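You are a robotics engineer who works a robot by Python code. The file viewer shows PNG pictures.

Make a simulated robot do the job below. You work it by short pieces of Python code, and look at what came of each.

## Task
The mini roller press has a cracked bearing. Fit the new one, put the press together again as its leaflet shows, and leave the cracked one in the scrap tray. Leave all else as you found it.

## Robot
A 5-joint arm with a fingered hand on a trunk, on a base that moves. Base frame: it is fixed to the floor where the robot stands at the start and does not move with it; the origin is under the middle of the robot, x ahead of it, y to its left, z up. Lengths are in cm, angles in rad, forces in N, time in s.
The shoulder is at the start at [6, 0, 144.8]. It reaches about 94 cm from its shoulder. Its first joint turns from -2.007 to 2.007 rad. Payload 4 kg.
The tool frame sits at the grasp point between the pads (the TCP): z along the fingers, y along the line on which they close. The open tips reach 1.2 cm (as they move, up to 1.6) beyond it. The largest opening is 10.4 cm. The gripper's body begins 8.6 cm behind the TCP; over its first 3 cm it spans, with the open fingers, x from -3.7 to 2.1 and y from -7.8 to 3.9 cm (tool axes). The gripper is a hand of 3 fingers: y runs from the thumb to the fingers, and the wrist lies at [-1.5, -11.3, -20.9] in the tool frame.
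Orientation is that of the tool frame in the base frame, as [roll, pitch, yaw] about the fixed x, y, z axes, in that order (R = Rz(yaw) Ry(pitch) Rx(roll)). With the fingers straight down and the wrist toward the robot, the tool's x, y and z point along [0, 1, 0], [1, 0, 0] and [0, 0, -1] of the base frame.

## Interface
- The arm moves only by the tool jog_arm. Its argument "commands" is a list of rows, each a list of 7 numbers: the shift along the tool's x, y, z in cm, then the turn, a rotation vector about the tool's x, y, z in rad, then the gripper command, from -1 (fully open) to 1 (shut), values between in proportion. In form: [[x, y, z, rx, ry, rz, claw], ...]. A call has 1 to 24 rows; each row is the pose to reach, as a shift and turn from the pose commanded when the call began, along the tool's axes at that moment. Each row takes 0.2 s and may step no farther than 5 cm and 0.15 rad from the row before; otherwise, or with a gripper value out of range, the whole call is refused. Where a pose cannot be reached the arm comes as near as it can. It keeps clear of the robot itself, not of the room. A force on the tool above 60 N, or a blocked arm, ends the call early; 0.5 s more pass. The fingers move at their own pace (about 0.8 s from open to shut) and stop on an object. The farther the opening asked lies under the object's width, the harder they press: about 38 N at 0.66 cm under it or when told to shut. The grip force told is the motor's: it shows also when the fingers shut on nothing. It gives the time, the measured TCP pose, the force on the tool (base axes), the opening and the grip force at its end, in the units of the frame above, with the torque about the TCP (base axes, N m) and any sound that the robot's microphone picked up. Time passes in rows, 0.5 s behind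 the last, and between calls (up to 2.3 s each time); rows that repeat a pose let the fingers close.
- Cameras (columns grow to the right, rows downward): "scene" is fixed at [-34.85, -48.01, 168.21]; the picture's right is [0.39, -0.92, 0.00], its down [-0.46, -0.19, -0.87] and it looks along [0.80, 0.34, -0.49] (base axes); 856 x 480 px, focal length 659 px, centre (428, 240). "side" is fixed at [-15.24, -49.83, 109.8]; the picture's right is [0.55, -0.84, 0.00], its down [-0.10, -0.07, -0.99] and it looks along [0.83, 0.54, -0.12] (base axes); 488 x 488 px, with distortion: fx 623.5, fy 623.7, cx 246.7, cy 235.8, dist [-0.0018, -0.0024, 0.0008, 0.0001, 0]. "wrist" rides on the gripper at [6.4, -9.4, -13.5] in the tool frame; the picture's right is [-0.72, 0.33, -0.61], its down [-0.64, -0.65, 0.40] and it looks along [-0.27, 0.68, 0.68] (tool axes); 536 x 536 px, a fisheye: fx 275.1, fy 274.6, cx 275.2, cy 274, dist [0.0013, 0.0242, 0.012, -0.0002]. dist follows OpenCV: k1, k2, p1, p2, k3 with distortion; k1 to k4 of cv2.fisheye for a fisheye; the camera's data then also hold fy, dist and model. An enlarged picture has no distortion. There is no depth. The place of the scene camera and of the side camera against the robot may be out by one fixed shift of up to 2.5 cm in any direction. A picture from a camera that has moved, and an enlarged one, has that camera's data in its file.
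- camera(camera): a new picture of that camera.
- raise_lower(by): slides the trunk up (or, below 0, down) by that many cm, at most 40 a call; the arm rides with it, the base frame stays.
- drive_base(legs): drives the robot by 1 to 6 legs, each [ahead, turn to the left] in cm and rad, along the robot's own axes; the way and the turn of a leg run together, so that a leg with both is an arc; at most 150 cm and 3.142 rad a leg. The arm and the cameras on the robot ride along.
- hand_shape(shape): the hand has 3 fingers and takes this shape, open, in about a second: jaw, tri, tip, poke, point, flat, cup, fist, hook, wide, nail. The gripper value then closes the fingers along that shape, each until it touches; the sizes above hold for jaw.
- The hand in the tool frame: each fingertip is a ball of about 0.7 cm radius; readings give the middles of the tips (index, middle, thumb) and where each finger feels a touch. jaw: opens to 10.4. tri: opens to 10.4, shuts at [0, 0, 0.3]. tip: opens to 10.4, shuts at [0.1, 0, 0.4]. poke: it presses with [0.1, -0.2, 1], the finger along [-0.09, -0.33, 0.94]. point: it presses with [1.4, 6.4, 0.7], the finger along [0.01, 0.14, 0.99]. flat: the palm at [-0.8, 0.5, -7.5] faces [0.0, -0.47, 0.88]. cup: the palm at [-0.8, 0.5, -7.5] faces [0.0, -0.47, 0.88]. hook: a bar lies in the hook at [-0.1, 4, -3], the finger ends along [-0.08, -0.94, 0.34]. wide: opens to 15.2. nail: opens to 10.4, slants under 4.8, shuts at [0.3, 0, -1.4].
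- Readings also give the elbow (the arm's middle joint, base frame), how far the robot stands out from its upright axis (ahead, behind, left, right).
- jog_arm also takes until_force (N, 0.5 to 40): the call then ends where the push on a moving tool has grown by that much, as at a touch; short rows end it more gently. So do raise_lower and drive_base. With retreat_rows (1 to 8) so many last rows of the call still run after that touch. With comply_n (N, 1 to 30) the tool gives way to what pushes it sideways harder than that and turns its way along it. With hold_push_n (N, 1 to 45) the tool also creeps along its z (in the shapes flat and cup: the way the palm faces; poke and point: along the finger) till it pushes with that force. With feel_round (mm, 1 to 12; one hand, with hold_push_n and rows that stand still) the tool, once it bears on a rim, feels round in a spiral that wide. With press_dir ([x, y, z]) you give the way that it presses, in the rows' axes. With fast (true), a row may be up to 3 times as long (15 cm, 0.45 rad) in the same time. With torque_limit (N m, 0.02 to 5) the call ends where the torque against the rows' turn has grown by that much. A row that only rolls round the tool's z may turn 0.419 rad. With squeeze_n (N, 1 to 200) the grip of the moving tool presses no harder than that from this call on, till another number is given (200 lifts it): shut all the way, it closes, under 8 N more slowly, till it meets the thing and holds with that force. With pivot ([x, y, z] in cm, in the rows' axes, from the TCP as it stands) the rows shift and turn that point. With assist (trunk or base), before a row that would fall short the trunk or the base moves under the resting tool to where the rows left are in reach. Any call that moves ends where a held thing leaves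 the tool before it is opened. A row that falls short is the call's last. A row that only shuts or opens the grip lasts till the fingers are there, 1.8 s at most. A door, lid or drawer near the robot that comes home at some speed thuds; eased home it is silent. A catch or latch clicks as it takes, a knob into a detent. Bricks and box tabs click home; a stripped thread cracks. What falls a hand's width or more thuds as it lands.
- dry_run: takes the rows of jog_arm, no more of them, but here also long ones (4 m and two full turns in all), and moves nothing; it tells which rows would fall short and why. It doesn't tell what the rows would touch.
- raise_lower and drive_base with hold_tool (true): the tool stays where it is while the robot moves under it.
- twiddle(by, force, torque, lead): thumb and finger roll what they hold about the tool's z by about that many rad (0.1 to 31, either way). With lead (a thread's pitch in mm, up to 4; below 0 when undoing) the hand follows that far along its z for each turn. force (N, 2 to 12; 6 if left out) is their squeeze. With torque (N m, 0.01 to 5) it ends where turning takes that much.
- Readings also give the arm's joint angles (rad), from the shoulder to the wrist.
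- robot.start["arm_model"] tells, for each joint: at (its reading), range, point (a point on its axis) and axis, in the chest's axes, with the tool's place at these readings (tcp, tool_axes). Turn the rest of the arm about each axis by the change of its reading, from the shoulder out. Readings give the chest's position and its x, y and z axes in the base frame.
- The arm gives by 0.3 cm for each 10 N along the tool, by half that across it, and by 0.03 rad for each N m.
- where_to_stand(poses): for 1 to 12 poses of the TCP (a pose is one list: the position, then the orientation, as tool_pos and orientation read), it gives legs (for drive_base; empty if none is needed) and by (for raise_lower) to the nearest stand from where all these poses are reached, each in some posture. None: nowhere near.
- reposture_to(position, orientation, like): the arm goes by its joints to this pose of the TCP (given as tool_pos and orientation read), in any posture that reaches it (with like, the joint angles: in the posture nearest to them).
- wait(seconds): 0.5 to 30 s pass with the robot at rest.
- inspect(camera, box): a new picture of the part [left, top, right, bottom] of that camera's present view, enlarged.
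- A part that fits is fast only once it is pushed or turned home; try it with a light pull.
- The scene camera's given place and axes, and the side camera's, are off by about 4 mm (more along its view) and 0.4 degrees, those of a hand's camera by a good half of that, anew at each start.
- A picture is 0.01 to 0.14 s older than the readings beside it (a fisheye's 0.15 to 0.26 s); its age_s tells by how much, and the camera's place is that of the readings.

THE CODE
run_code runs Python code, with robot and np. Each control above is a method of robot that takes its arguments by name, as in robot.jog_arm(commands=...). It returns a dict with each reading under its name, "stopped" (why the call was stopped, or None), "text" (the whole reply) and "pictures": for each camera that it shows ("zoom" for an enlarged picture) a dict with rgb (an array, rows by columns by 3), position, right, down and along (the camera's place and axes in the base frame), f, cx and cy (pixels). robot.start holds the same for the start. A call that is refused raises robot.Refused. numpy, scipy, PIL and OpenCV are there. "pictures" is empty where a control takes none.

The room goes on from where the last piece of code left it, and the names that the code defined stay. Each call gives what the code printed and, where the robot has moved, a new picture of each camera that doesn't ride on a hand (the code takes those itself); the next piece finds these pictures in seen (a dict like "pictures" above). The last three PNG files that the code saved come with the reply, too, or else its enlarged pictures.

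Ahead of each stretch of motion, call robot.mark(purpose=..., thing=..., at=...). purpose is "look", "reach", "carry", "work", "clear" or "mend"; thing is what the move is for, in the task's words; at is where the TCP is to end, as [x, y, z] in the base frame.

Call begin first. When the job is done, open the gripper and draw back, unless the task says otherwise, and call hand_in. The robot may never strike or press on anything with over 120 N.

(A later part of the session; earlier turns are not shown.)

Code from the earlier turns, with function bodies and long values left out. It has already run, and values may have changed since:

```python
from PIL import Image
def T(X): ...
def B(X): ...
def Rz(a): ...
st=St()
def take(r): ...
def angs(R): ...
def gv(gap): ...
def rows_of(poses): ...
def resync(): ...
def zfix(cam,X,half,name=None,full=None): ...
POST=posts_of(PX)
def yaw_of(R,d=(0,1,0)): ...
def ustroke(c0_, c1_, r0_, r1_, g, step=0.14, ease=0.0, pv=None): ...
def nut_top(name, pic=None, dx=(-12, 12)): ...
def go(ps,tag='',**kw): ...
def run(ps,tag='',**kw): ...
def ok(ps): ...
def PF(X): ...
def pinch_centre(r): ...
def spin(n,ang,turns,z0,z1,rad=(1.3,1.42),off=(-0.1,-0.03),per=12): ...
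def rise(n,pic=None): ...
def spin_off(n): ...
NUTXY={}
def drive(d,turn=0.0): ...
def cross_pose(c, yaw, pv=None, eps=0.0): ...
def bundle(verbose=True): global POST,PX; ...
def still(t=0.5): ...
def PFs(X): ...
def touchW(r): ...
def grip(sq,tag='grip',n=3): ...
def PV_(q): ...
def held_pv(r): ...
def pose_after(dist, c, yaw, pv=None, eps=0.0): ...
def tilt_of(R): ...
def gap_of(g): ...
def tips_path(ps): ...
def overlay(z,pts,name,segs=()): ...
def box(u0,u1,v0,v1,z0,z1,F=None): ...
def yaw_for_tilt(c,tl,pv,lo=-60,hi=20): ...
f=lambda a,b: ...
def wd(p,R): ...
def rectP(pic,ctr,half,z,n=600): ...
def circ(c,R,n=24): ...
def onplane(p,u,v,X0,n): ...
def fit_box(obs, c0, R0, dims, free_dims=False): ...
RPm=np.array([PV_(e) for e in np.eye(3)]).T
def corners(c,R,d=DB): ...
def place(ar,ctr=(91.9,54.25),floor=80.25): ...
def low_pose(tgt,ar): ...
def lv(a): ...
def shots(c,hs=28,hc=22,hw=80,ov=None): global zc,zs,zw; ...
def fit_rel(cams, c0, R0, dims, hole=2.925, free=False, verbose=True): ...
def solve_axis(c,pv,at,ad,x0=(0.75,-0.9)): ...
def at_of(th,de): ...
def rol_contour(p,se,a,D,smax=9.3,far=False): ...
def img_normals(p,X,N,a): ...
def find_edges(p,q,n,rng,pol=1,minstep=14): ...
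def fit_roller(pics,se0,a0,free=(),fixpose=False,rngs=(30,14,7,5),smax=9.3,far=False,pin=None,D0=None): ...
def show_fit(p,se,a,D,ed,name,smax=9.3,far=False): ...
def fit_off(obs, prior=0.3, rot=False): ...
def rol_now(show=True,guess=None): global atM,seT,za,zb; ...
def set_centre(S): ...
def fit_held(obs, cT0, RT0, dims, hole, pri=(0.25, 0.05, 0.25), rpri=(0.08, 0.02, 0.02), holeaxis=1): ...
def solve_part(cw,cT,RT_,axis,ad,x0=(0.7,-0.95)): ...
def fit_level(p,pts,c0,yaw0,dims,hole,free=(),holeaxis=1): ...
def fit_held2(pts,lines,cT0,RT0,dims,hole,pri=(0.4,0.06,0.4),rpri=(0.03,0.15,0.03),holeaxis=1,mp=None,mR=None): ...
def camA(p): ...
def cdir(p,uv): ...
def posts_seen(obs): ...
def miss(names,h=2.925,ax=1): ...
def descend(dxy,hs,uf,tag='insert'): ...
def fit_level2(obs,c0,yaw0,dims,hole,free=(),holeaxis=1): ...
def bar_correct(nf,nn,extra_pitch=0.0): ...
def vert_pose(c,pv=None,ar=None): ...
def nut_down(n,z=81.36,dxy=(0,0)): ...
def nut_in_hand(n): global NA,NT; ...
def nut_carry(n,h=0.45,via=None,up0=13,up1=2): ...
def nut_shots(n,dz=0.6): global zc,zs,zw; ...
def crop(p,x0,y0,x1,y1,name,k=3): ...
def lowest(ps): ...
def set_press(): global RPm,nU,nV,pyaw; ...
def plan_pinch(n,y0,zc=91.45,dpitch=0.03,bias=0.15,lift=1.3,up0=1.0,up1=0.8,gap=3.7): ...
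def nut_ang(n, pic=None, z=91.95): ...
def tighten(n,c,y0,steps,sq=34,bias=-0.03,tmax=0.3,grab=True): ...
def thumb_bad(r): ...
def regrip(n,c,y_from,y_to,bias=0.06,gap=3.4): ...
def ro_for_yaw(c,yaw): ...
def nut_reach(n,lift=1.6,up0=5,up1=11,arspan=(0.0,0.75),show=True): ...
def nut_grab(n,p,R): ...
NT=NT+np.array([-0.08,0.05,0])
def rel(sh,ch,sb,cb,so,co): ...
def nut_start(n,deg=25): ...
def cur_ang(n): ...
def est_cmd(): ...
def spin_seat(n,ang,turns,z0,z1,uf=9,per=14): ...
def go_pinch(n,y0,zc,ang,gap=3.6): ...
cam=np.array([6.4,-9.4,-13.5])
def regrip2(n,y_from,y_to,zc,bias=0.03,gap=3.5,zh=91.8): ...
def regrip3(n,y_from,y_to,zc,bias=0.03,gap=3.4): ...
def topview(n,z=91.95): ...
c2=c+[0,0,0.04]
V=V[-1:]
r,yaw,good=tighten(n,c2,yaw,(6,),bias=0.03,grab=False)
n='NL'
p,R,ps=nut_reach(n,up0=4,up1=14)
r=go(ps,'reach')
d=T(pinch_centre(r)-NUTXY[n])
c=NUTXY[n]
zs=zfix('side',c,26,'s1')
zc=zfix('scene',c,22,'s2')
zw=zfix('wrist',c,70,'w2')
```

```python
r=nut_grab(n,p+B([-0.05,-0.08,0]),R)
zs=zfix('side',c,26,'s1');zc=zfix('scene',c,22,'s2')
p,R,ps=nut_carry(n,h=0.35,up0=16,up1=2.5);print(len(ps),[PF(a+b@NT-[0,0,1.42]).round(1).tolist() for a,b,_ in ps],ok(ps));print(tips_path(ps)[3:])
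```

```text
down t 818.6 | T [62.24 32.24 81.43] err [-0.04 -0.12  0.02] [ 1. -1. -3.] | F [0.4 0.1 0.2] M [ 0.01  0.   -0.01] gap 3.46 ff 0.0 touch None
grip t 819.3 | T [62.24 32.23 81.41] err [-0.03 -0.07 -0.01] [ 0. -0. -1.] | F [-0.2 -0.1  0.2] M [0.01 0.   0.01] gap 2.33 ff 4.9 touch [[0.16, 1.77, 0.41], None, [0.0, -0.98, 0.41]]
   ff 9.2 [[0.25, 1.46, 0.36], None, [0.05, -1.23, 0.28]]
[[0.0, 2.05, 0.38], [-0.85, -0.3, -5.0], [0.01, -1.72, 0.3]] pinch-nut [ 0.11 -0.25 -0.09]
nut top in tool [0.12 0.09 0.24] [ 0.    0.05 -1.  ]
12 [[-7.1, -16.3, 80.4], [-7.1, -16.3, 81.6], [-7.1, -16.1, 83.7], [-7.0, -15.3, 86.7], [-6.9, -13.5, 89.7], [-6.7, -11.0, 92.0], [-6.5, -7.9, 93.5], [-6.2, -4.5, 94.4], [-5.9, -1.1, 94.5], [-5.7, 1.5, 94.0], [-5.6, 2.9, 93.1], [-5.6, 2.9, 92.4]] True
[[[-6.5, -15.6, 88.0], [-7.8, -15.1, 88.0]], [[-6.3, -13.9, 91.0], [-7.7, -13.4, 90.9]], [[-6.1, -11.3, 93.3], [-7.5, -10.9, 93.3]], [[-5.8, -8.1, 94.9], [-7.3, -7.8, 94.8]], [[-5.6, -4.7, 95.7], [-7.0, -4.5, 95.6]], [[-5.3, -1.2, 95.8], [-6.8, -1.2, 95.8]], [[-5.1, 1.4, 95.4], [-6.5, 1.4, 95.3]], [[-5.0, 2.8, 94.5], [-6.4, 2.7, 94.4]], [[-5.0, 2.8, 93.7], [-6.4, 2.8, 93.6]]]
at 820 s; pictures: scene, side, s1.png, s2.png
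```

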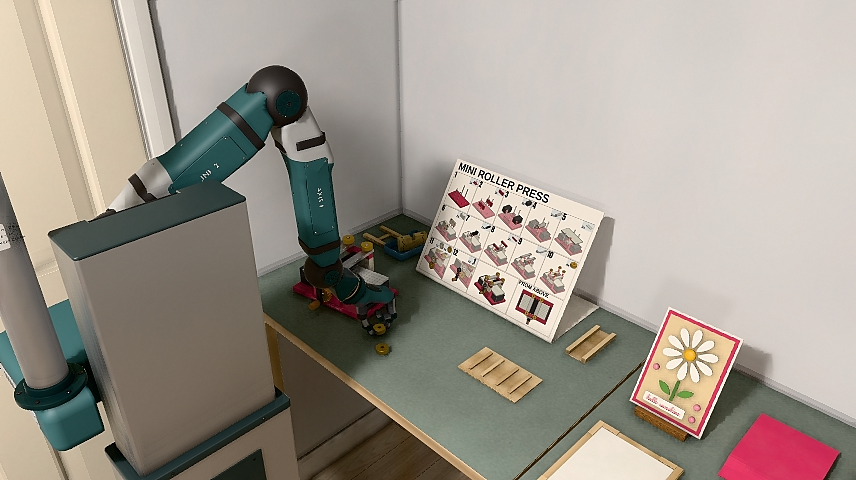

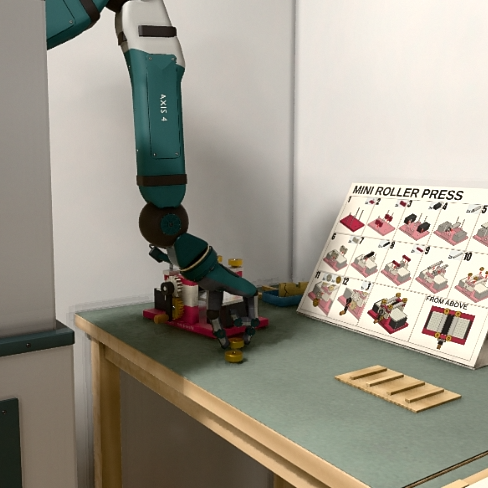

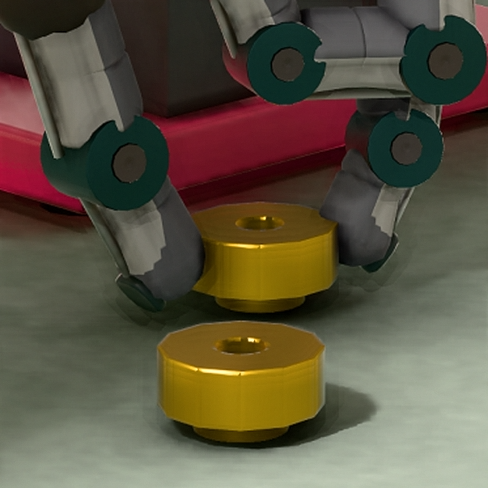

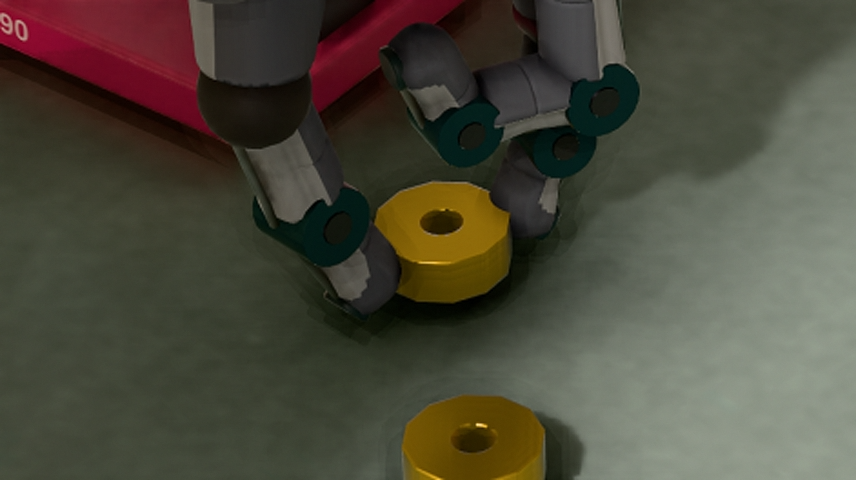

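```python
NT=NT+np.array([0.05,0.05,-0.08]);p,R,ps=nut_carry(n,h=0.3,up0=16,up1=2.5)
robot.mark(purpose='carry',thing='thumb nut',at=p.tolist())
r=go(ps,'carry');r=still();print(r['fingertips'],r.get('touch'),r['finger_force'])
nut_shots(n,0.5)
crop(zs,140,90,360,390,'s1');crop(zc,340,100,540,360,'s2')
```

```text
carry t 822.7 | T [60.49 51.51 93.95] err [-0.01  0.1   0.07] [ 1.  3. -2.] | F [-0.9 -0.2 -0.3] M [ 0.02 -0.02  0.  ] gap 2.48 ff 9.0 touch [[0.09, 1.6, 0.43], None, [-0.09, -1.19, 0.27]]
[[0.0, 2.05, 0.38], [-0.91, -0.2, -5.79], [0.02, -1.71, 0.13]] [[0.05, 1.63, 0.44], None, [-0.1, -1.23, 0.36]] 8.4
nut top - post (press axes) [0.01 0.11 1.79]
at 823 s; pictures: scene, side, w2.png, s1.png, s2.png
```

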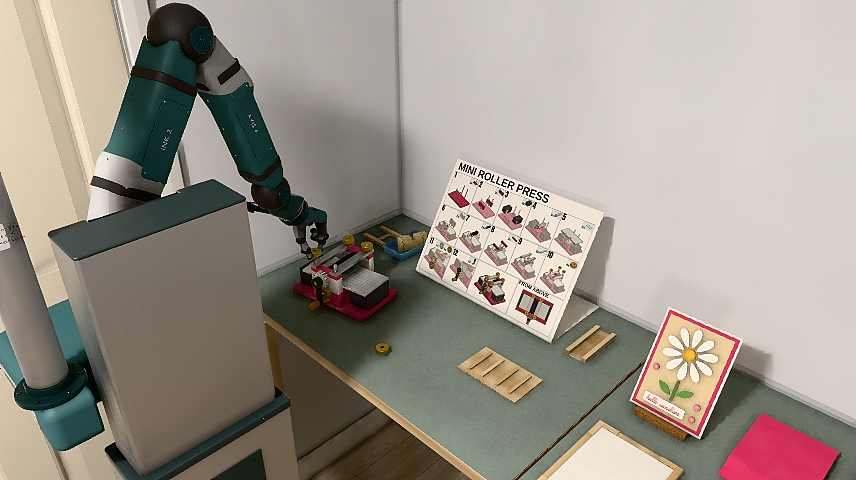

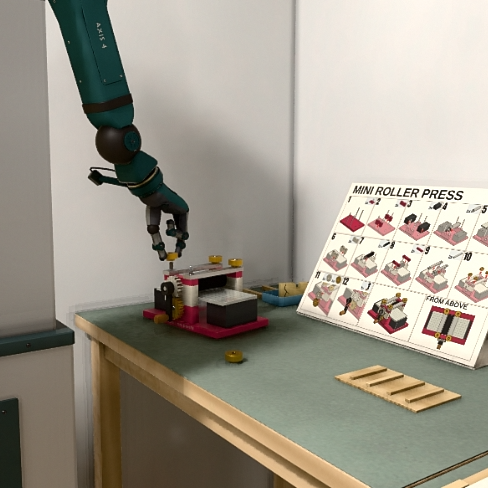

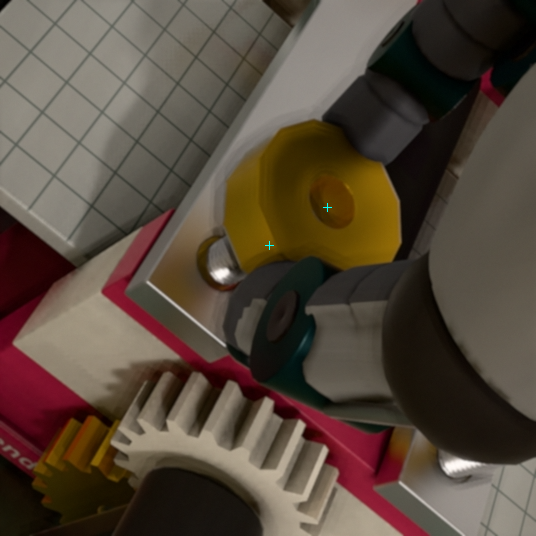

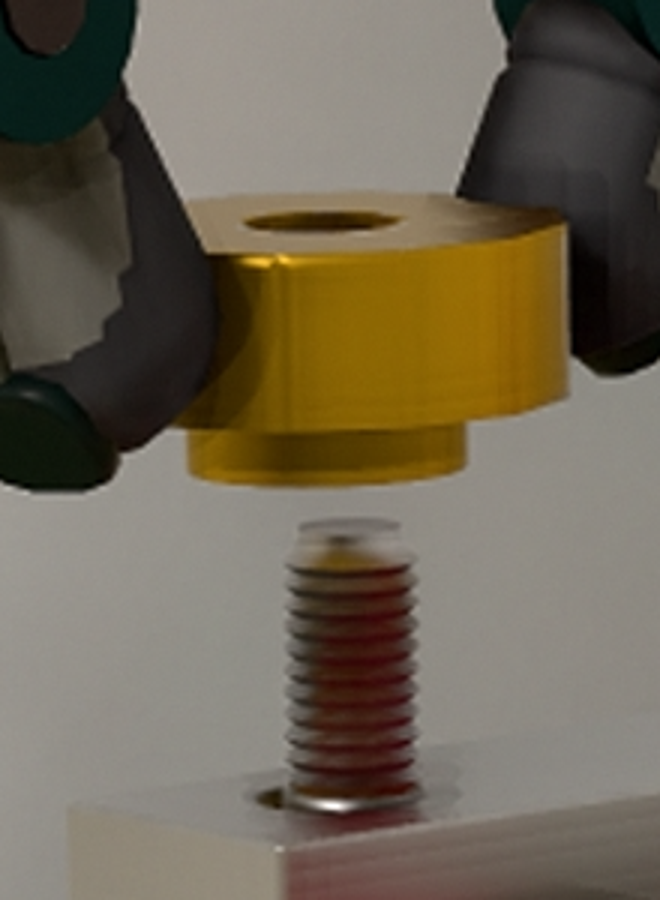

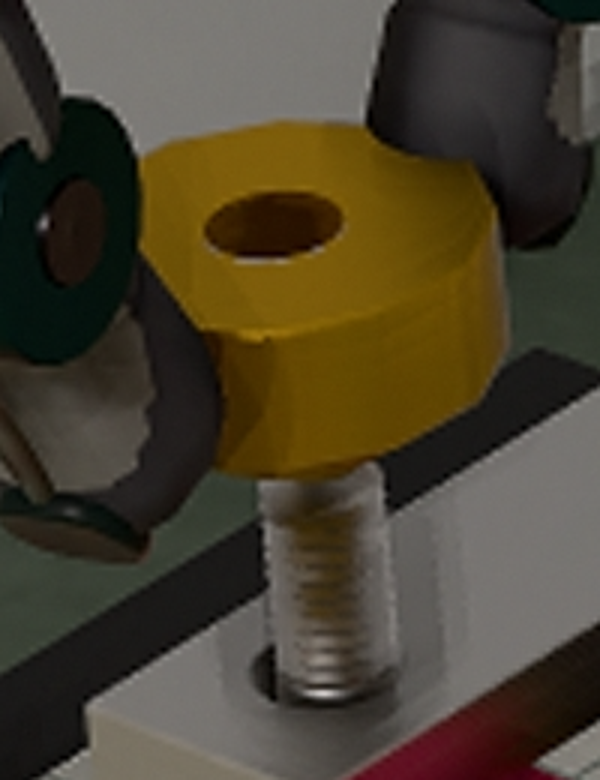

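```python
d=rel((323,220),(274,226),(353,798),(337,673),(140,90),(340,100))
```

```text
nut-post [-0.08  0.1   3.33] gap under boss 0.37 [0.003, 0.003] [0.003, 0.003] [-0.03 -0.04 -1.52]
at 823 s; pictures: none, as the robot has not moved
```

```python
st.p=st.mp.copy()
r=run([(st.p+PV_([0.08,-0.12,-0.1]),st.R,1.0),(st.p+PV_([0.08,-0.12,-0.2]),st.R,1.0)],'align')
zs=zfix('side',POST[n]+[0,0,0.5],22);zc=zfix('scene',POST[n]+[0,0,0.5],20)
crop(zs,140,90,360,390,'s1');crop(zc,340,100,540,360,'s2')
```

```text
align t 823.9 | T [60.52 51.43 93.7 ] err [-0.07  0.02 -0.05] [-1.  2. -2.] | F [-0.6 -0.7 -0.5] M [-0.02  0.02 -0.02] gap 2.48 ff 9.5 touch [[0.11, 1.56, 0.42], None, [-0.03, -1.26, 0.24]]
at 824 s; pictures: scene, side, s1.png, s2.png
```

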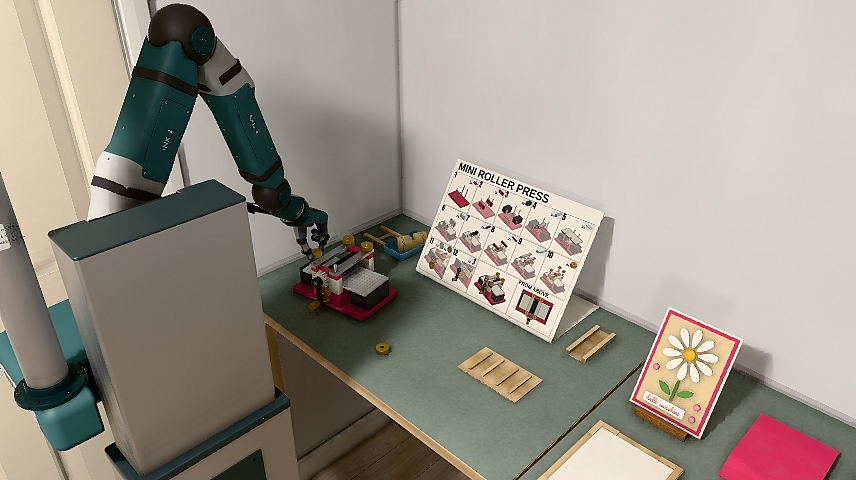

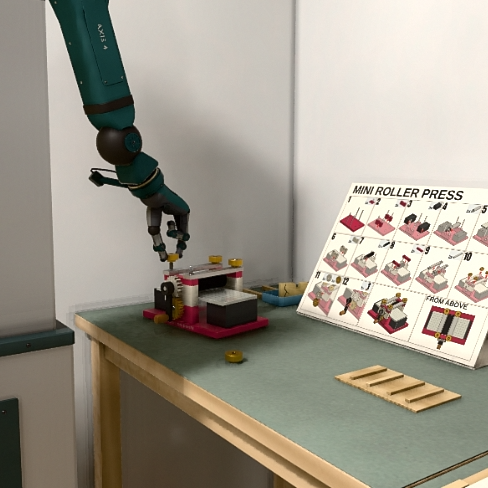

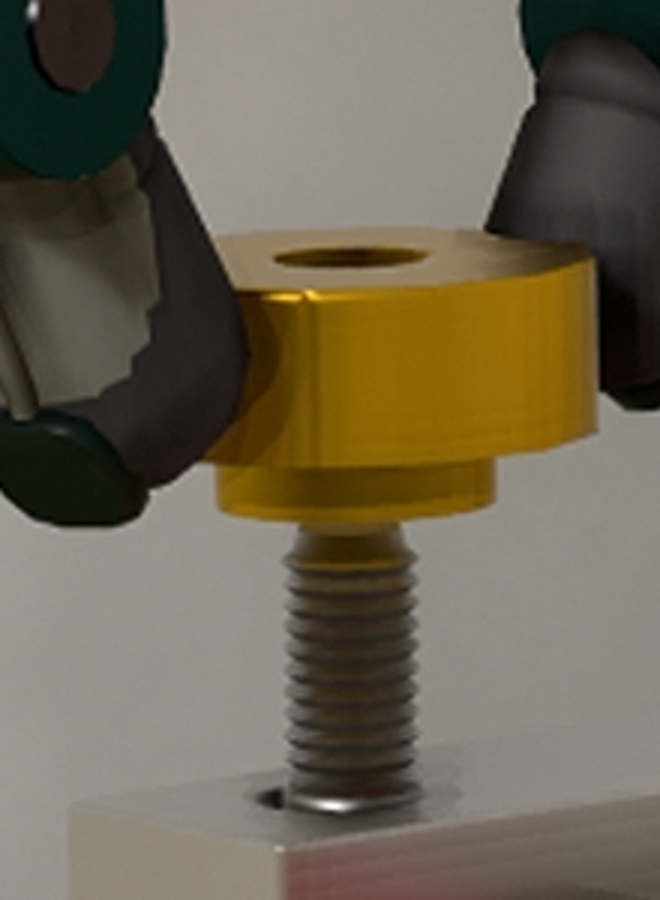

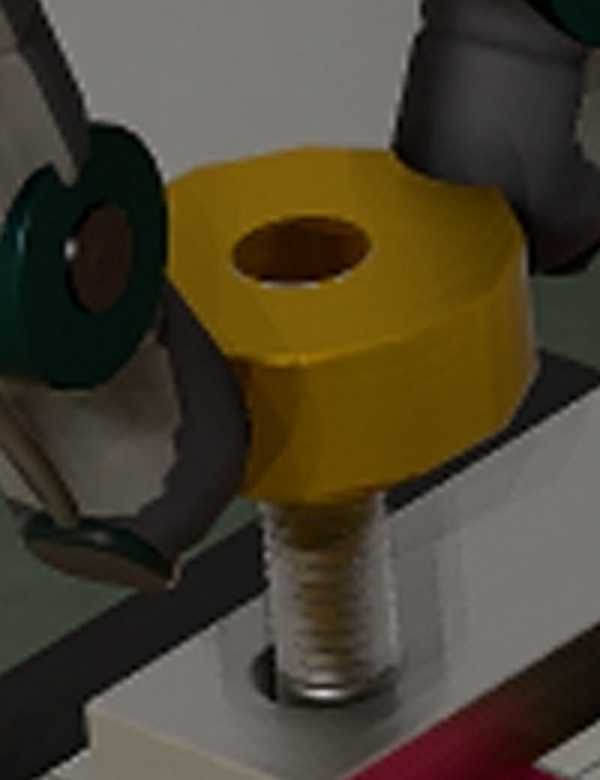

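```python
s=descend((0.0,0.0),[0.2,0.4,0.6,0.8,1.0,1.15,1.3],2.5,'lower');print(nut_top(n),rise(n))
zs=zfix('side',POST[n],26,'s1');zc=zfix('scene',POST[n],22,'s2')
```

```text
lower t 826.1 | T [60.54 51.41 92.57] err [0. 0. 0.] [0. 0. 0.] | F [0.6 1.3 0.8] M [ 0.03 -0.02 -0.02] gap 2.46 ff 9.3 touch [[0.18, 1.59, 0.42], None, [-0.15, -1.07, 0.25]]
    stopped in row 7: the force on the tool changed by as much as was asked; the commanded pose now lies on the row's line, as far along as the tool got
moved [ 0.02 -0.03 -1.13] [[0.0, 2.05, 0.38], [-0.91, -0.2, -5.79], [0.02, -1.71, 0.13]] F [0.2 0.9 0.9] M [ 0.02 -0.03  0.03]
[90.965, 91.364] [3.51 0.54]
at 827 s; pictures: scene, side, s1.png, s2.png
```

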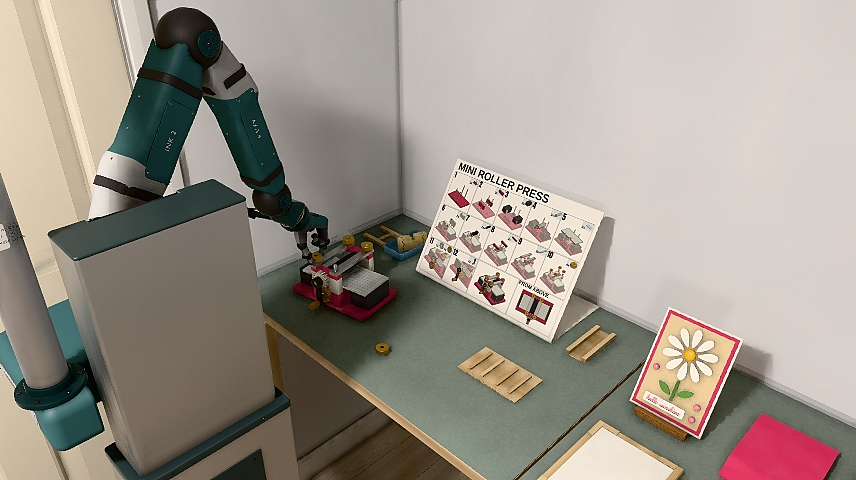

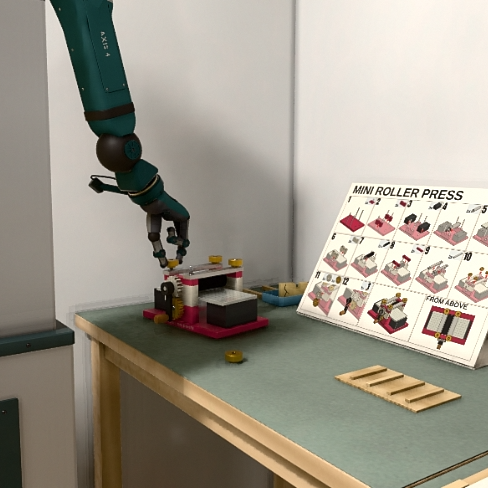

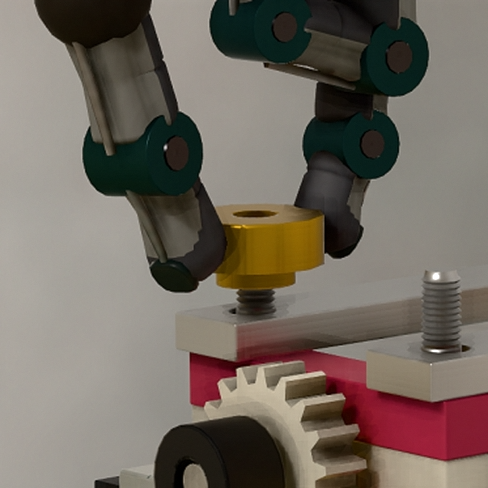

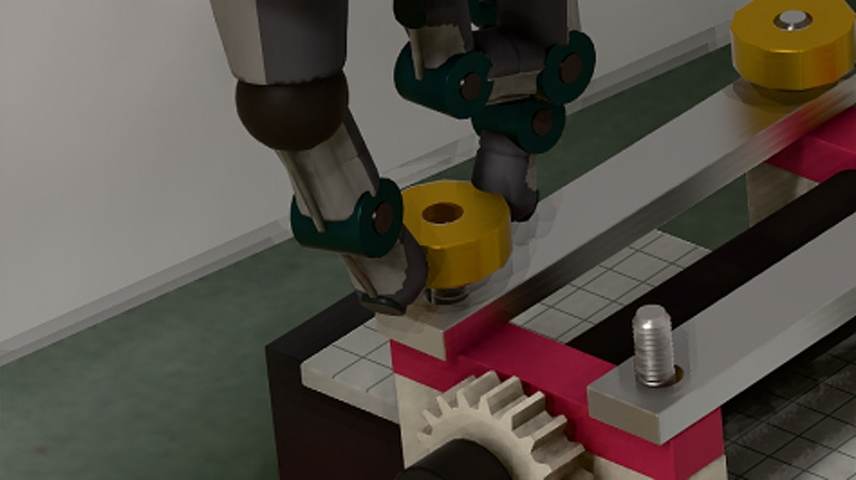

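```python
def rise2(n,k=3):
    return np.mean([rise(n) for _ in range(k)],0).round(3)
e0=rise2(n);print('entry',e0)
ang=nut_start(n);h0=rise2(n);print(h0)
r,ang=spin(n,ang,-2,92.05,91.88,rad=(1.25,1.38));h1=rise2(n);print(h1)
if 0.27<min(h1)<0.45:
    r,ang=spin(n,ang,-2,91.86,91.72,rad=(1.25,1.38));h2=rise2(n);print(h2)
print(ang%(2*np.pi))
zs=zfix('side',POST[n],26,'s1');zc=zfix('scene',POST[n],22,'s2')
```

```text
entry [1.3  0.54]
start t 828.1 | T [60.54 51.35 92.56] err [ 0.01 -0.04  0.12] [-2.  5.  0.] | F [ 0.5 -0.4  2.3] M [0.01 0.02 0.  ] gap 2.32 ff 6.7 touch [[0.14, 1.54, 0.45], None, [-0.01, -1.24, 0.29]]
[0.52 0.54]
to orbit t 830.5 | T [57.99 49.94 93.57] err [-0.02 -0.1  -0.13] [ 1. -5.  2.] | F [-0.3  0.2 -0.8] M [-0.01 -0.03 -0.04] gap 9.09 ff 0.1 touch None
[0.53 0.54]
spin t 835.8 | T [57.45 50.09 93.64] err [0.09 0.05 0.11] [-0.  2. -3.] | F [1.8 0.7 0.2] M [-0.01 -0.   -0.01] gap 9.08 ff 0.0 touch [[0.18, 4.84, 0.28], None, None]
[0.38 0.39]
spin t 841.1 | T [57.63 50.22 93.31] err [ 0.26  0.17 -0.06] [-1.  0.  3.] | F [ 3.5 -0.   1. ] M [ 0.05 -0.    0.01] gap 9.41 ff 0.0 touch [[0.02, 4.81, -0.12], None, None]
[0.2  0.19]
5.7870616940772095
at 841 s; pictures: scene, side, s1.png, s2.png
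```

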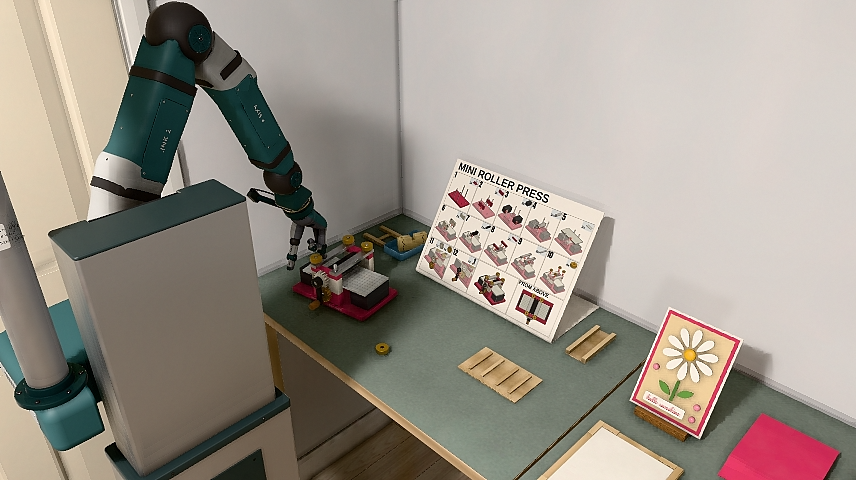

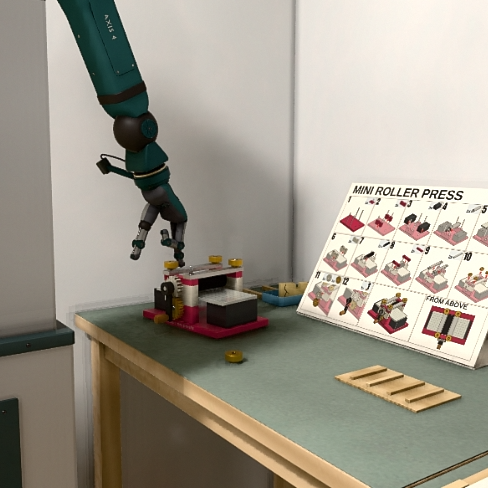

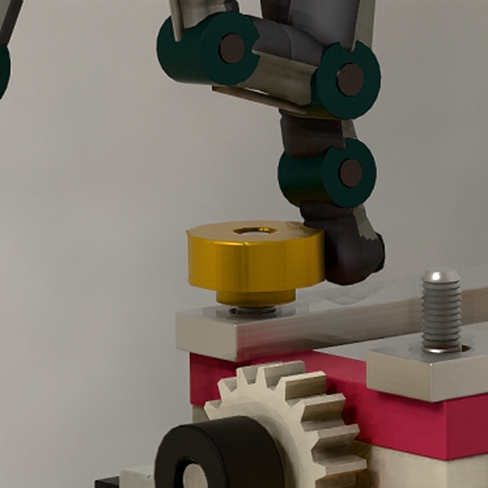

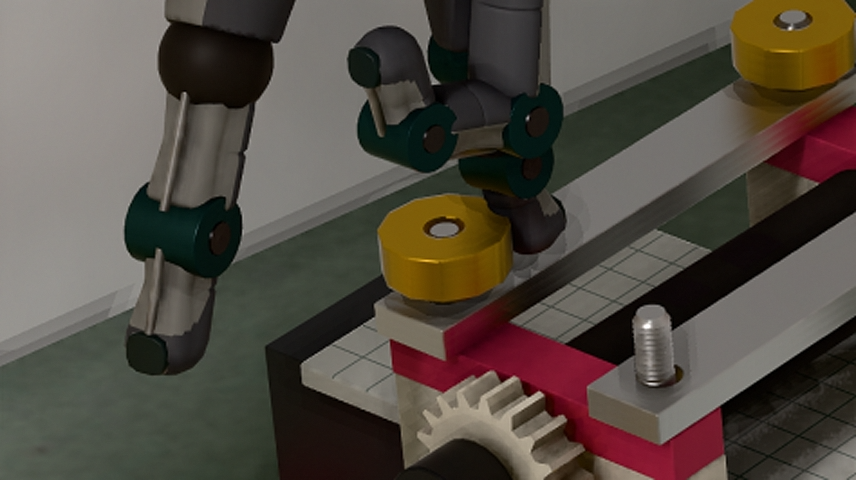

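```python
r,ang=spin(n,ang,-1.25,91.72,91.65,rad=(1.25,1.38));h3=rise2(n);print(h3,ang%(2*np.pi))
zs=zfix('side',POST[n],26,'s1')
```

```text
spin t 844.6 | T [55.17 48.87 93.18] err [-0.13  0.04 -0.12] [ 2.  2. -4.] | F [-0.1  0.3  0.2] M [0.02 0.01 0.  ] gap 9.06 ff 0.0 touch None
[0.12 0.48] 4.216265367282311
at 845 s; pictures: scene, side, s1.png
```

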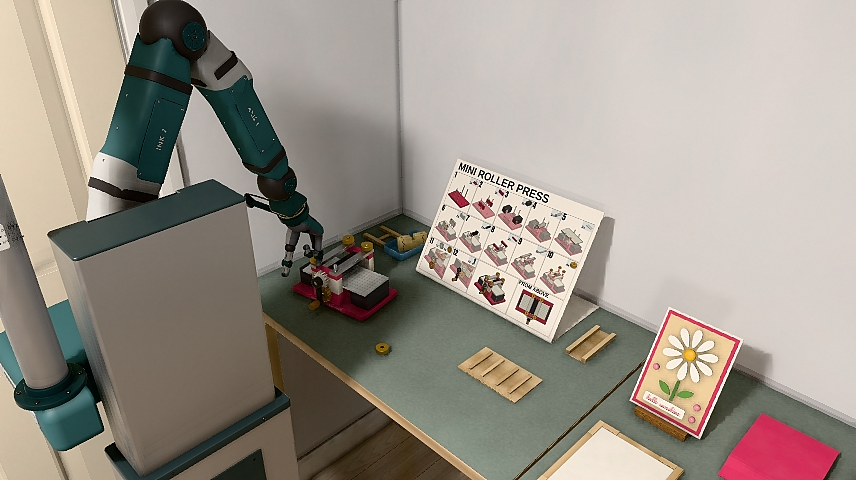

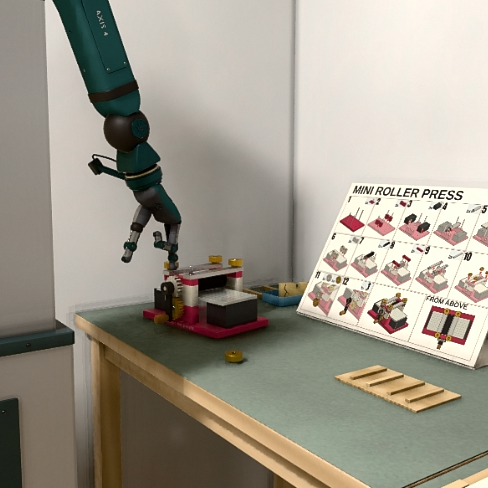

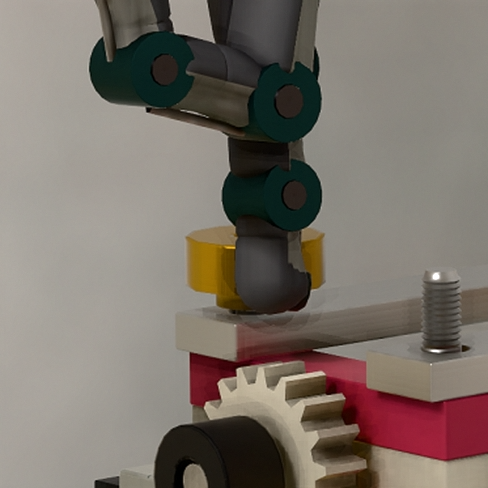

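```python
r,ang=spin(n,ang,-7/12,91.66,91.64,rad=(1.25,1.38));h4=rise2(n);print(h4,ang%(2*np.pi))
c,ps=go_pinch(n,60,91.6,ang);print(ok(ps));print(tips_path(ps))
print([PF(p_+R_@cam).round(1).tolist() for p_,R_,_ in ps[-3:]])
zs=zfix('side',POST[n],26,'s1')
```

```text
spin t 846.5 | T [56.92 51.5  93.35] err [ 0.03 -0.13  0.06] [-1. -1. -3.] | F [-0.6  0.3  1.1] M [ 0.02 -0.03  0.02] gap 9.12 ff 0.2 touch [[-0.34, 5.09, 0.5], None, None]
[0.06 0.06] 0.5510739380942198
True
[[[-3.2, 4.6, 91.7], [-13.4, 3.2, 93.9]], [[-3.1, 4.8, 91.6], [-13.1, 2.8, 93.4]], [[-3.1, 4.9, 91.7], [-12.5, 2.2, 92.9]], [[-3.2, 5.0, 91.7], [-11.8, 1.8, 92.3]], [[-3.3, 5.1, 91.7], [-10.9, 1.4, 91.9]], [[-3.5, 5.2, 91.7], [-10.1, 1.1, 91.6]], [[-3.6, 5.3, 91.7], [-9.3, 1.0, 91.5]], [[-3.7, 5.2, 91.7], [-8.5, 1.0, 91.4]], [[-3.7, 5.2, 91.7], [-7.9, 1.0, 91.4]], [[-3.8, 5.1, 91.7], [-7.4, 1.0, 91.5]], [[-4.0, 4.9, 91.7], [-7.2, 1.0, 91.5]]]
[[-22.3, 5.7, 98.2], [-22.5, 5.2, 97.2], [-22.8, 4.7, 96.4]]
at 846 s; pictures: scene, side, s1.png
```

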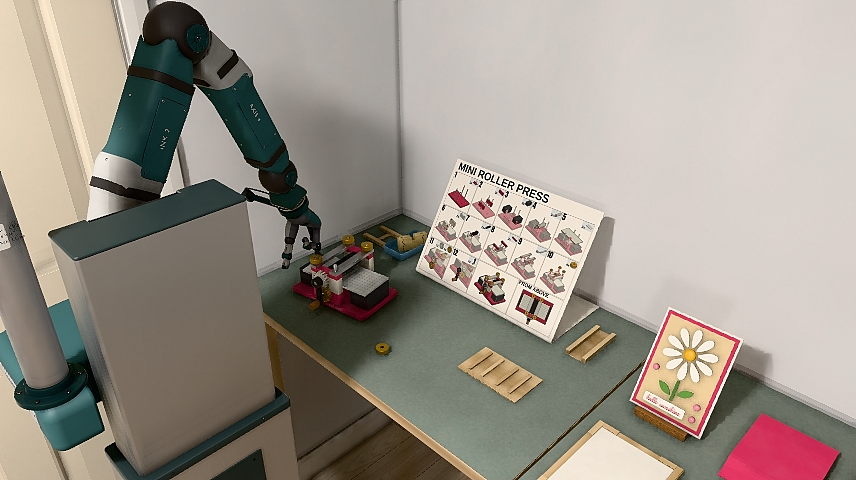

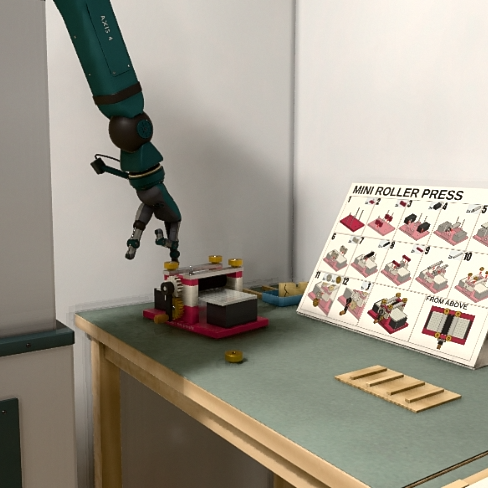

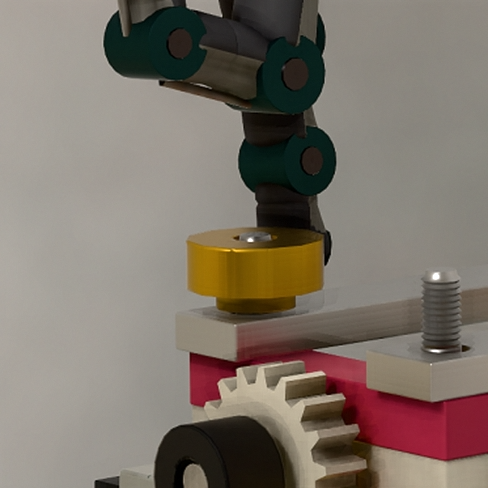

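```python
def pinch_on(n,sq=34):
    global TPV,TC,TY
    robot.mark(purpose='work',thing='thumb nut',at=st.p.tolist())
    r=run([(st.p,st.R,1.0)],'grip',squeeze_n=15)
    r=run([(st.p,st.R,1.0)],'grip',squeeze_n=sq);ft=np.array(r['fingertips']);print(r['fingertips'],'pinch-post',((pinch_centre(r)-POST[n])@RPm).round(2))
    TPV=np.array([0.0,0.5*(ft[0,1]+ft[2,1])*0.5+0.25*(r['touch'][0][1]+r['touch'][2][1])-0.03,0.34]);TC=st.p+st.R@TPV;TY=yaw_of(st.R);print(TPV.round(2),round(TY))
    return r,(-0.3<ft[2,0]<0.45 and not r['stopped'] and np.linalg.norm(r['contact_force'])<8)
def turn_on(s,step=0.12,**kw):
    global TC,TY
    F=np.array(st.r['contact_force'],float);d=TC[:2]-st.sh[:2];A=Rz(np.arctan2(d[1],d[0]))
    c1=TC+(A@(np.array([0.03,0.05,0.015])*(A.T@F))*0.7 if np.linalg.norm(F)>2 else 0)
    r0=angs(st.R)[2];ps=ustroke(TC,c1,r0,ro_for_yaw(TC,TY-s),1.0,step=step,pv=TPV)
    r=robot.jog_arm(commands=rows_of(ps),**kw);take(r);st.g=1.0
    if r['stopped']: st.p=st.mp.copy();st.R=st.mR.copy();TC=st.p+st.R@TPV;TY=yaw_of(st.R)
    else: st.p=ps[-1][0].copy();st.R=ps[-1][1].copy();TC=c1;TY-=s
    M=np.array(r['wrist_torque'])+np.cross((st.mp-TC)/100,r['contact_force'])
    print('yaw %.0f M %.2f'%(TY,M[2]),'F',T(r['contact_force']).round(1),r['fingertips'][0],r['fingertips'][2],'touch',r['touch'][0],r['touch'][2],'ff',r['finger_force'],r['stopped'] or '')
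    good=not(thumb_bad(r) or abs(r['fingertips'][2][0])>0.5 or np.linalg.norm(r['contact_force'])>10)
    return r,M[2],good
robot.mark(purpose='reach',thing='thumb nut',at=ps[-1][0].tolist())
r=run(ps,'to pinch');d=(pinch_centre(r)-POST[n])@RPm;print('mid-post',d.round(2))
if np.hypot(*d[:2])<0.3 and -0.62<d[2]<-0.25:
    r,good=pinch_on(n)
    for s in (20,20):
        if not good: break
        r,M,good=turn_on(s)
        if M>0.1: break
    print(good,rise(n))
zs=zfix('side',POST[n],26,'s1');zc=zfix('scene',POST[n],22,'s2')
```

```text
to pinch t 849.3 | T [60.43 51.79 91.92] err [0.03 0.08 0.08] [-0. -3.  4.] | F [-0.5  0.2  0. ] M [ 0.04 -0.01  0.02] gap 3.8 ff 0.0 touch None
mid-post [-0.01 -0.01 -0.31]
grip t 850.8 | T [60.47 51.82 91.91] err [0.06 0.07 0.03] [ 0.  2. -1.] | F [0.2 0.9 0.2] M [-0.01 -0.   -0.02] gap 1.91 ff 14.5 touch [[-0.05, 1.33, 0.36], None, [0.01, -1.28, 0.34]]
grip t 851.5 | T [60.47 51.79 91.9 ] err [ 0.02 -0.    0.01] [-2.  1. -1.] | F [0.8 1.2 0.5] M [-0.02  0.03 -0.03] gap 1.67 ff 34.0 touch [[-0.07, 1.35, 0.37], None, [-0.01, -1.22, 0.32]]
[[-0.05, 1.68, 0.34], [-0.82, -0.35, -5.79], [0.05, -1.7, 0.24]] pinch-post [ 0.05  0.08 -0.32]
[ 0.   -0.    0.34] 60
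yaw 40 M 0.09 F [ 0.9  2.  -1.1] [-0.05, 1.68, 0.34] [-0.03, -1.69, 0.27] touch [0.0, 1.43, 0.39] [-0.03, -1.31, 0.29] ff 33.8 
yaw 20 M 0.04 F [ 1.1  2.6 -0.1] [-0.05, 1.68, 0.34] [-0.21, -1.78, 0.21] touch [-0.06, 1.27, 0.39] [-0.26, -1.25, 0.34] ff 33.5 
True [3.23 0.04]
at 854 s; pictures: scene, side, s1.png, s2.png
```

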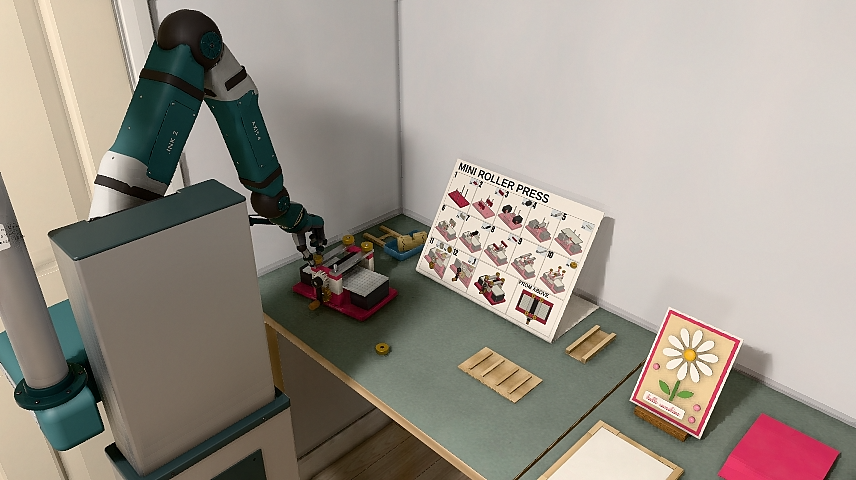

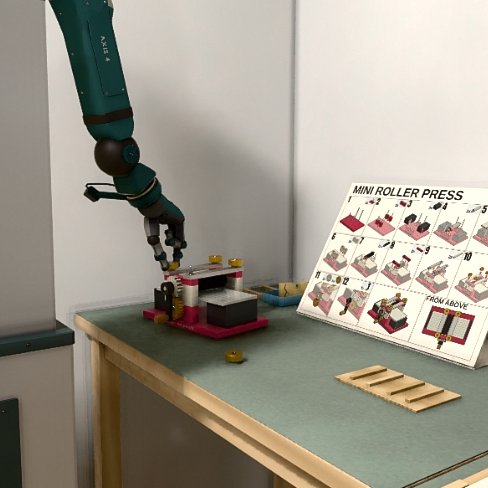

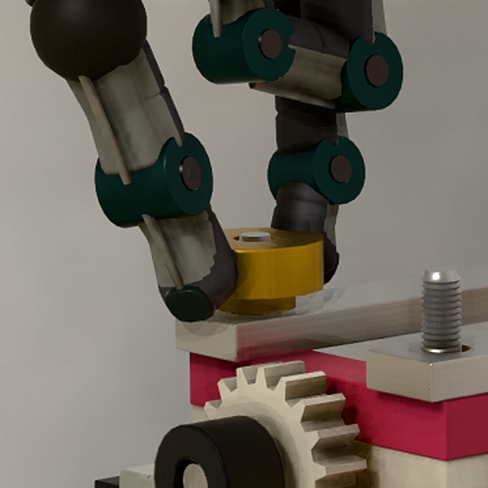

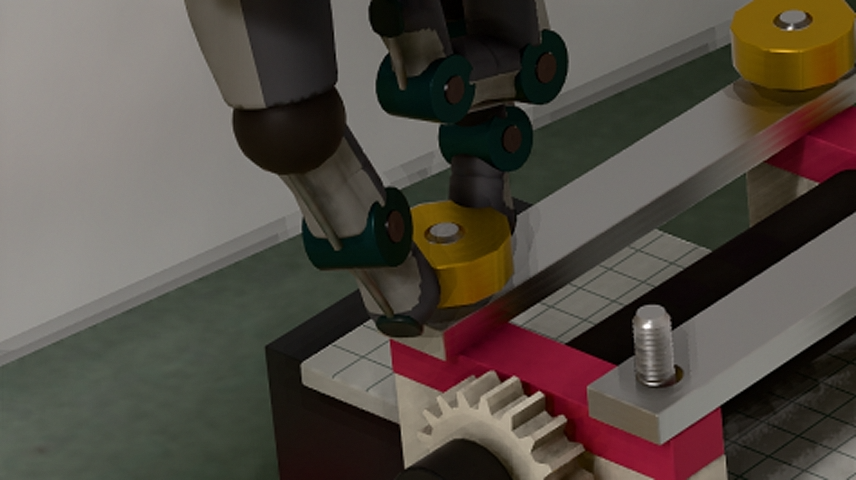

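```python
M=0
while good and M<0.28 and TY>-26:
    s=min(16 if M<0.1 else 9,TY+27);r,M,good=turn_on(s)
print(good,rise(n))
zs=zfix('side',POST[n],26,'s1');zc=zfix('scene',POST[n],22,'s2')
```

```text
yaw 4 M 0.13 F [0.5 1.6 0.3] [0.05, 1.72, 0.35] [-0.46, -1.54, 0.19] touch [0.02, 1.27, 0.37] [-0.36, -1.17, 0.25] ff 33.9 
yaw -5 M 0.27 F [ 2.  -0.6  1.4] [0.05, 1.72, 0.35] [-0.42, -1.67, 0.21] touch [-0.06, 1.38, 0.4] [-0.27, -1.24, 0.31] ff 33.9 
yaw -14 M 0.30 F [ 2.1 -4.7 -1.7] [0.05, 1.72, 0.35] [-0.42, -1.67, 0.21] touch [0.02, 1.41, 0.42] [-0.33, -1.18, 0.33] ff 34.1 
True [0.02 0.03]
at 857 s; pictures: scene, side, s1.png, s2.png
```

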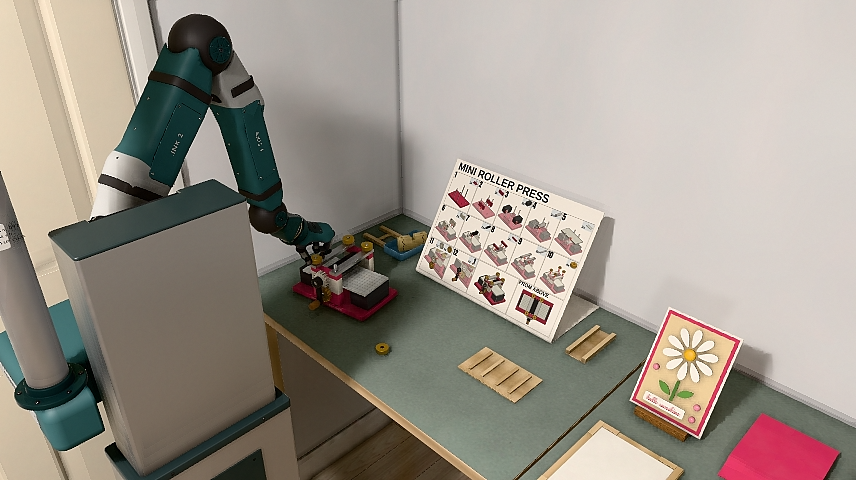

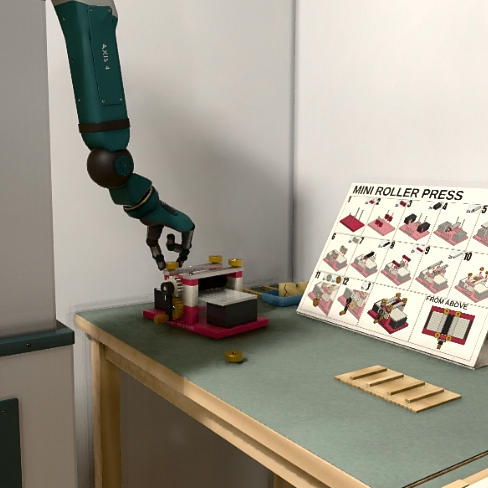

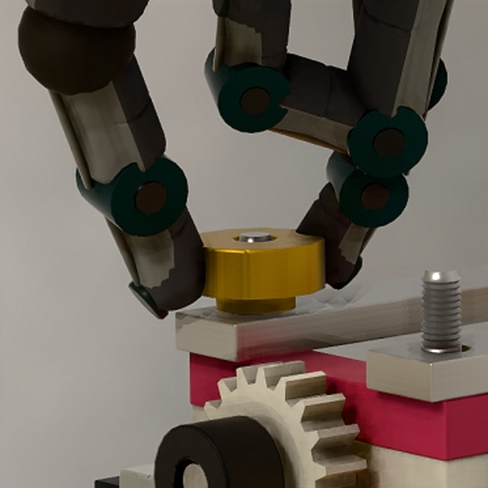

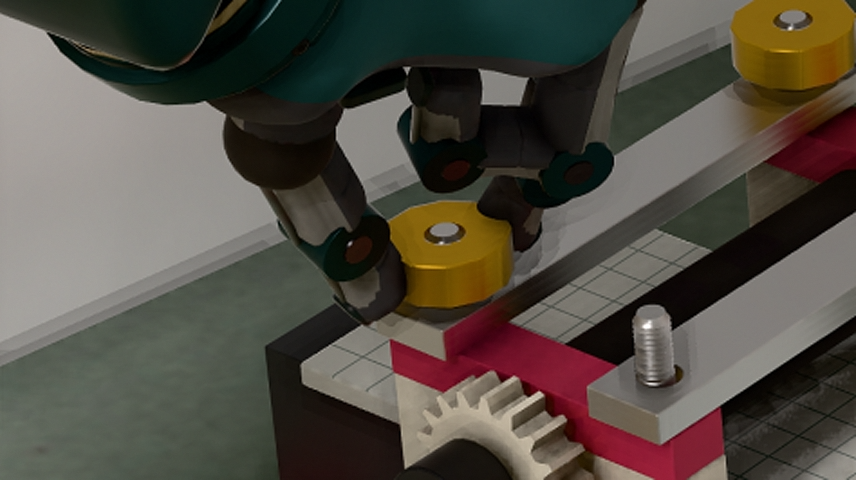

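```python
robot.mark(purpose='clear',thing='thumb nut',at=(st.p+[0,0,1.6]).tolist())
r=run([(st.p,st.R,gv(3.9))],'let go',squeeze_n=9);resync();print(rise('NL'))
n='NR';p,R,ps=nut_reach(n,up0=4,up1=14)
```

```text
let go t 858.3 | T [60.46 51.82 92.  ] err [-0.26  0.09  0.02] [-6. -0. 12.] | F [ 0.8 -2.8 -0.1] M [-0.03 -0.    0.02] gap 4.04 ff 0.1 touch None
[0.05 0.04]
15 [[[-3.2, 2.2, 92.5], [-8.1, 4.3, 92.2]], [[-3.2, 2.2, 93.3], [-8.1, 4.3, 93.0]], [[-3.4, 1.4, 94.6], [-8.3, 3.5, 94.3]], [[-4.1, -1.1, 95.4], [-8.9, 1.2, 95.1]], [[-5.0, -4.4, 95.7], [-9.8, -2.1, 95.4]], [[-5.9, -7.8, 95.5], [-10.7, -5.6, 95.2]], [[-6.7, -11.2, 94.9], [-11.6, -9.0, 94.5]], [[-7.6, -14.4, 93.8], [-12.5, -12.3, 93.4]], [[-8.4, -17.5, 92.0], [-13.3, -15.3, 91.8]], [[-9.1, -20.1, 89.6], [-13.9, -17.7, 89.4]], [[-9.6, -21.8, 86.7], [-14.3, -19.2, 86.5]], [[-9.7, -22.3, 84.4], [-14.4, -19.7, 84.1]], [[-9.7, -22.4, 82.9], [-14.4, -19.7, 82.6]], [[-9.7, -22.4, 82.2], [-14.4, -19.7, 81.9]], [[-9.7, -22.4, 81.5], [-14.4, -19.7, 81.3]]]
at 858 s; pictures: scene, side, 1451_zoom.png
```

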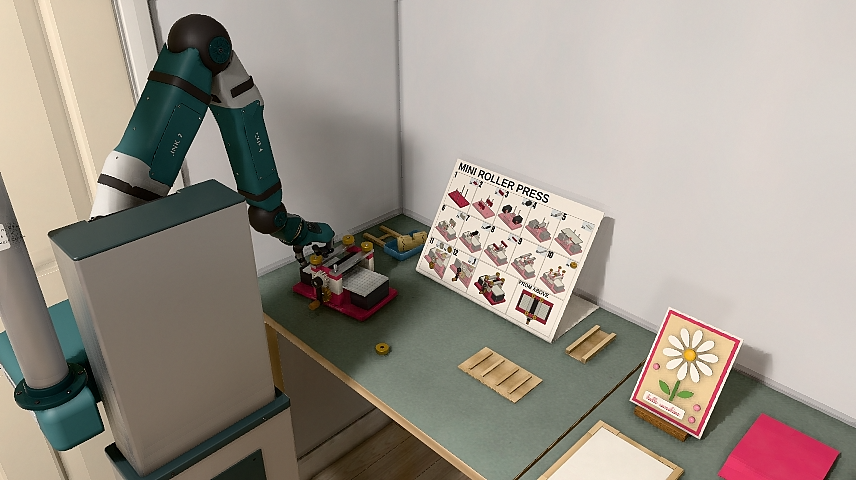

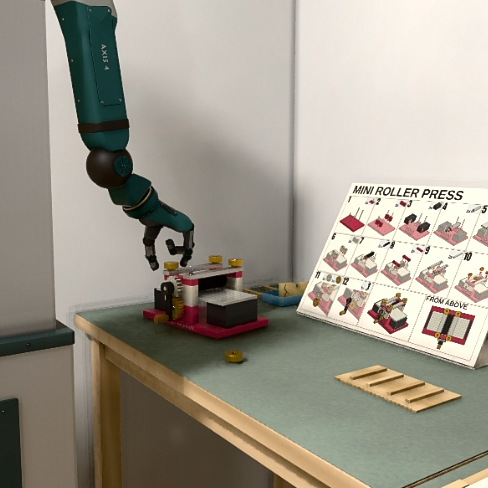

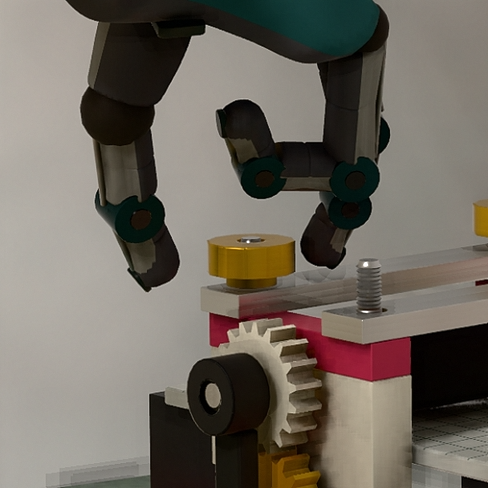

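```python
robot.mark(purpose='reach',thing='thumb nut',at=p.tolist())
r=go(ps,'reach');d=T(pinch_centre(r)-NUTXY[n]);print('mid-nut',d.round(2))
c=NUTXY[n];zs=zfix('side',c,26,'s1');zc=zfix('scene',c,22,'s2');overlay(zs,[c],'s1');overlay(zc,[c],'s2');zw=zfix('wrist',c,70,'w2');overlay(zw,[c],'w2')
```

```text
reach t 861.8 | T [57.97 26.89 81.53] err [-0.28 -0.01 -0.23] [  3.  -5. -12.] | F [-0.  -0.8 -1.4] M [-0.02  0.01  0.03] gap 4.04 ff 0.0 touch None
mid-nut [-0.32 -0.01  0.01]
at 862 s; pictures: scene, side, s1.png, s2.png, w2.png
```

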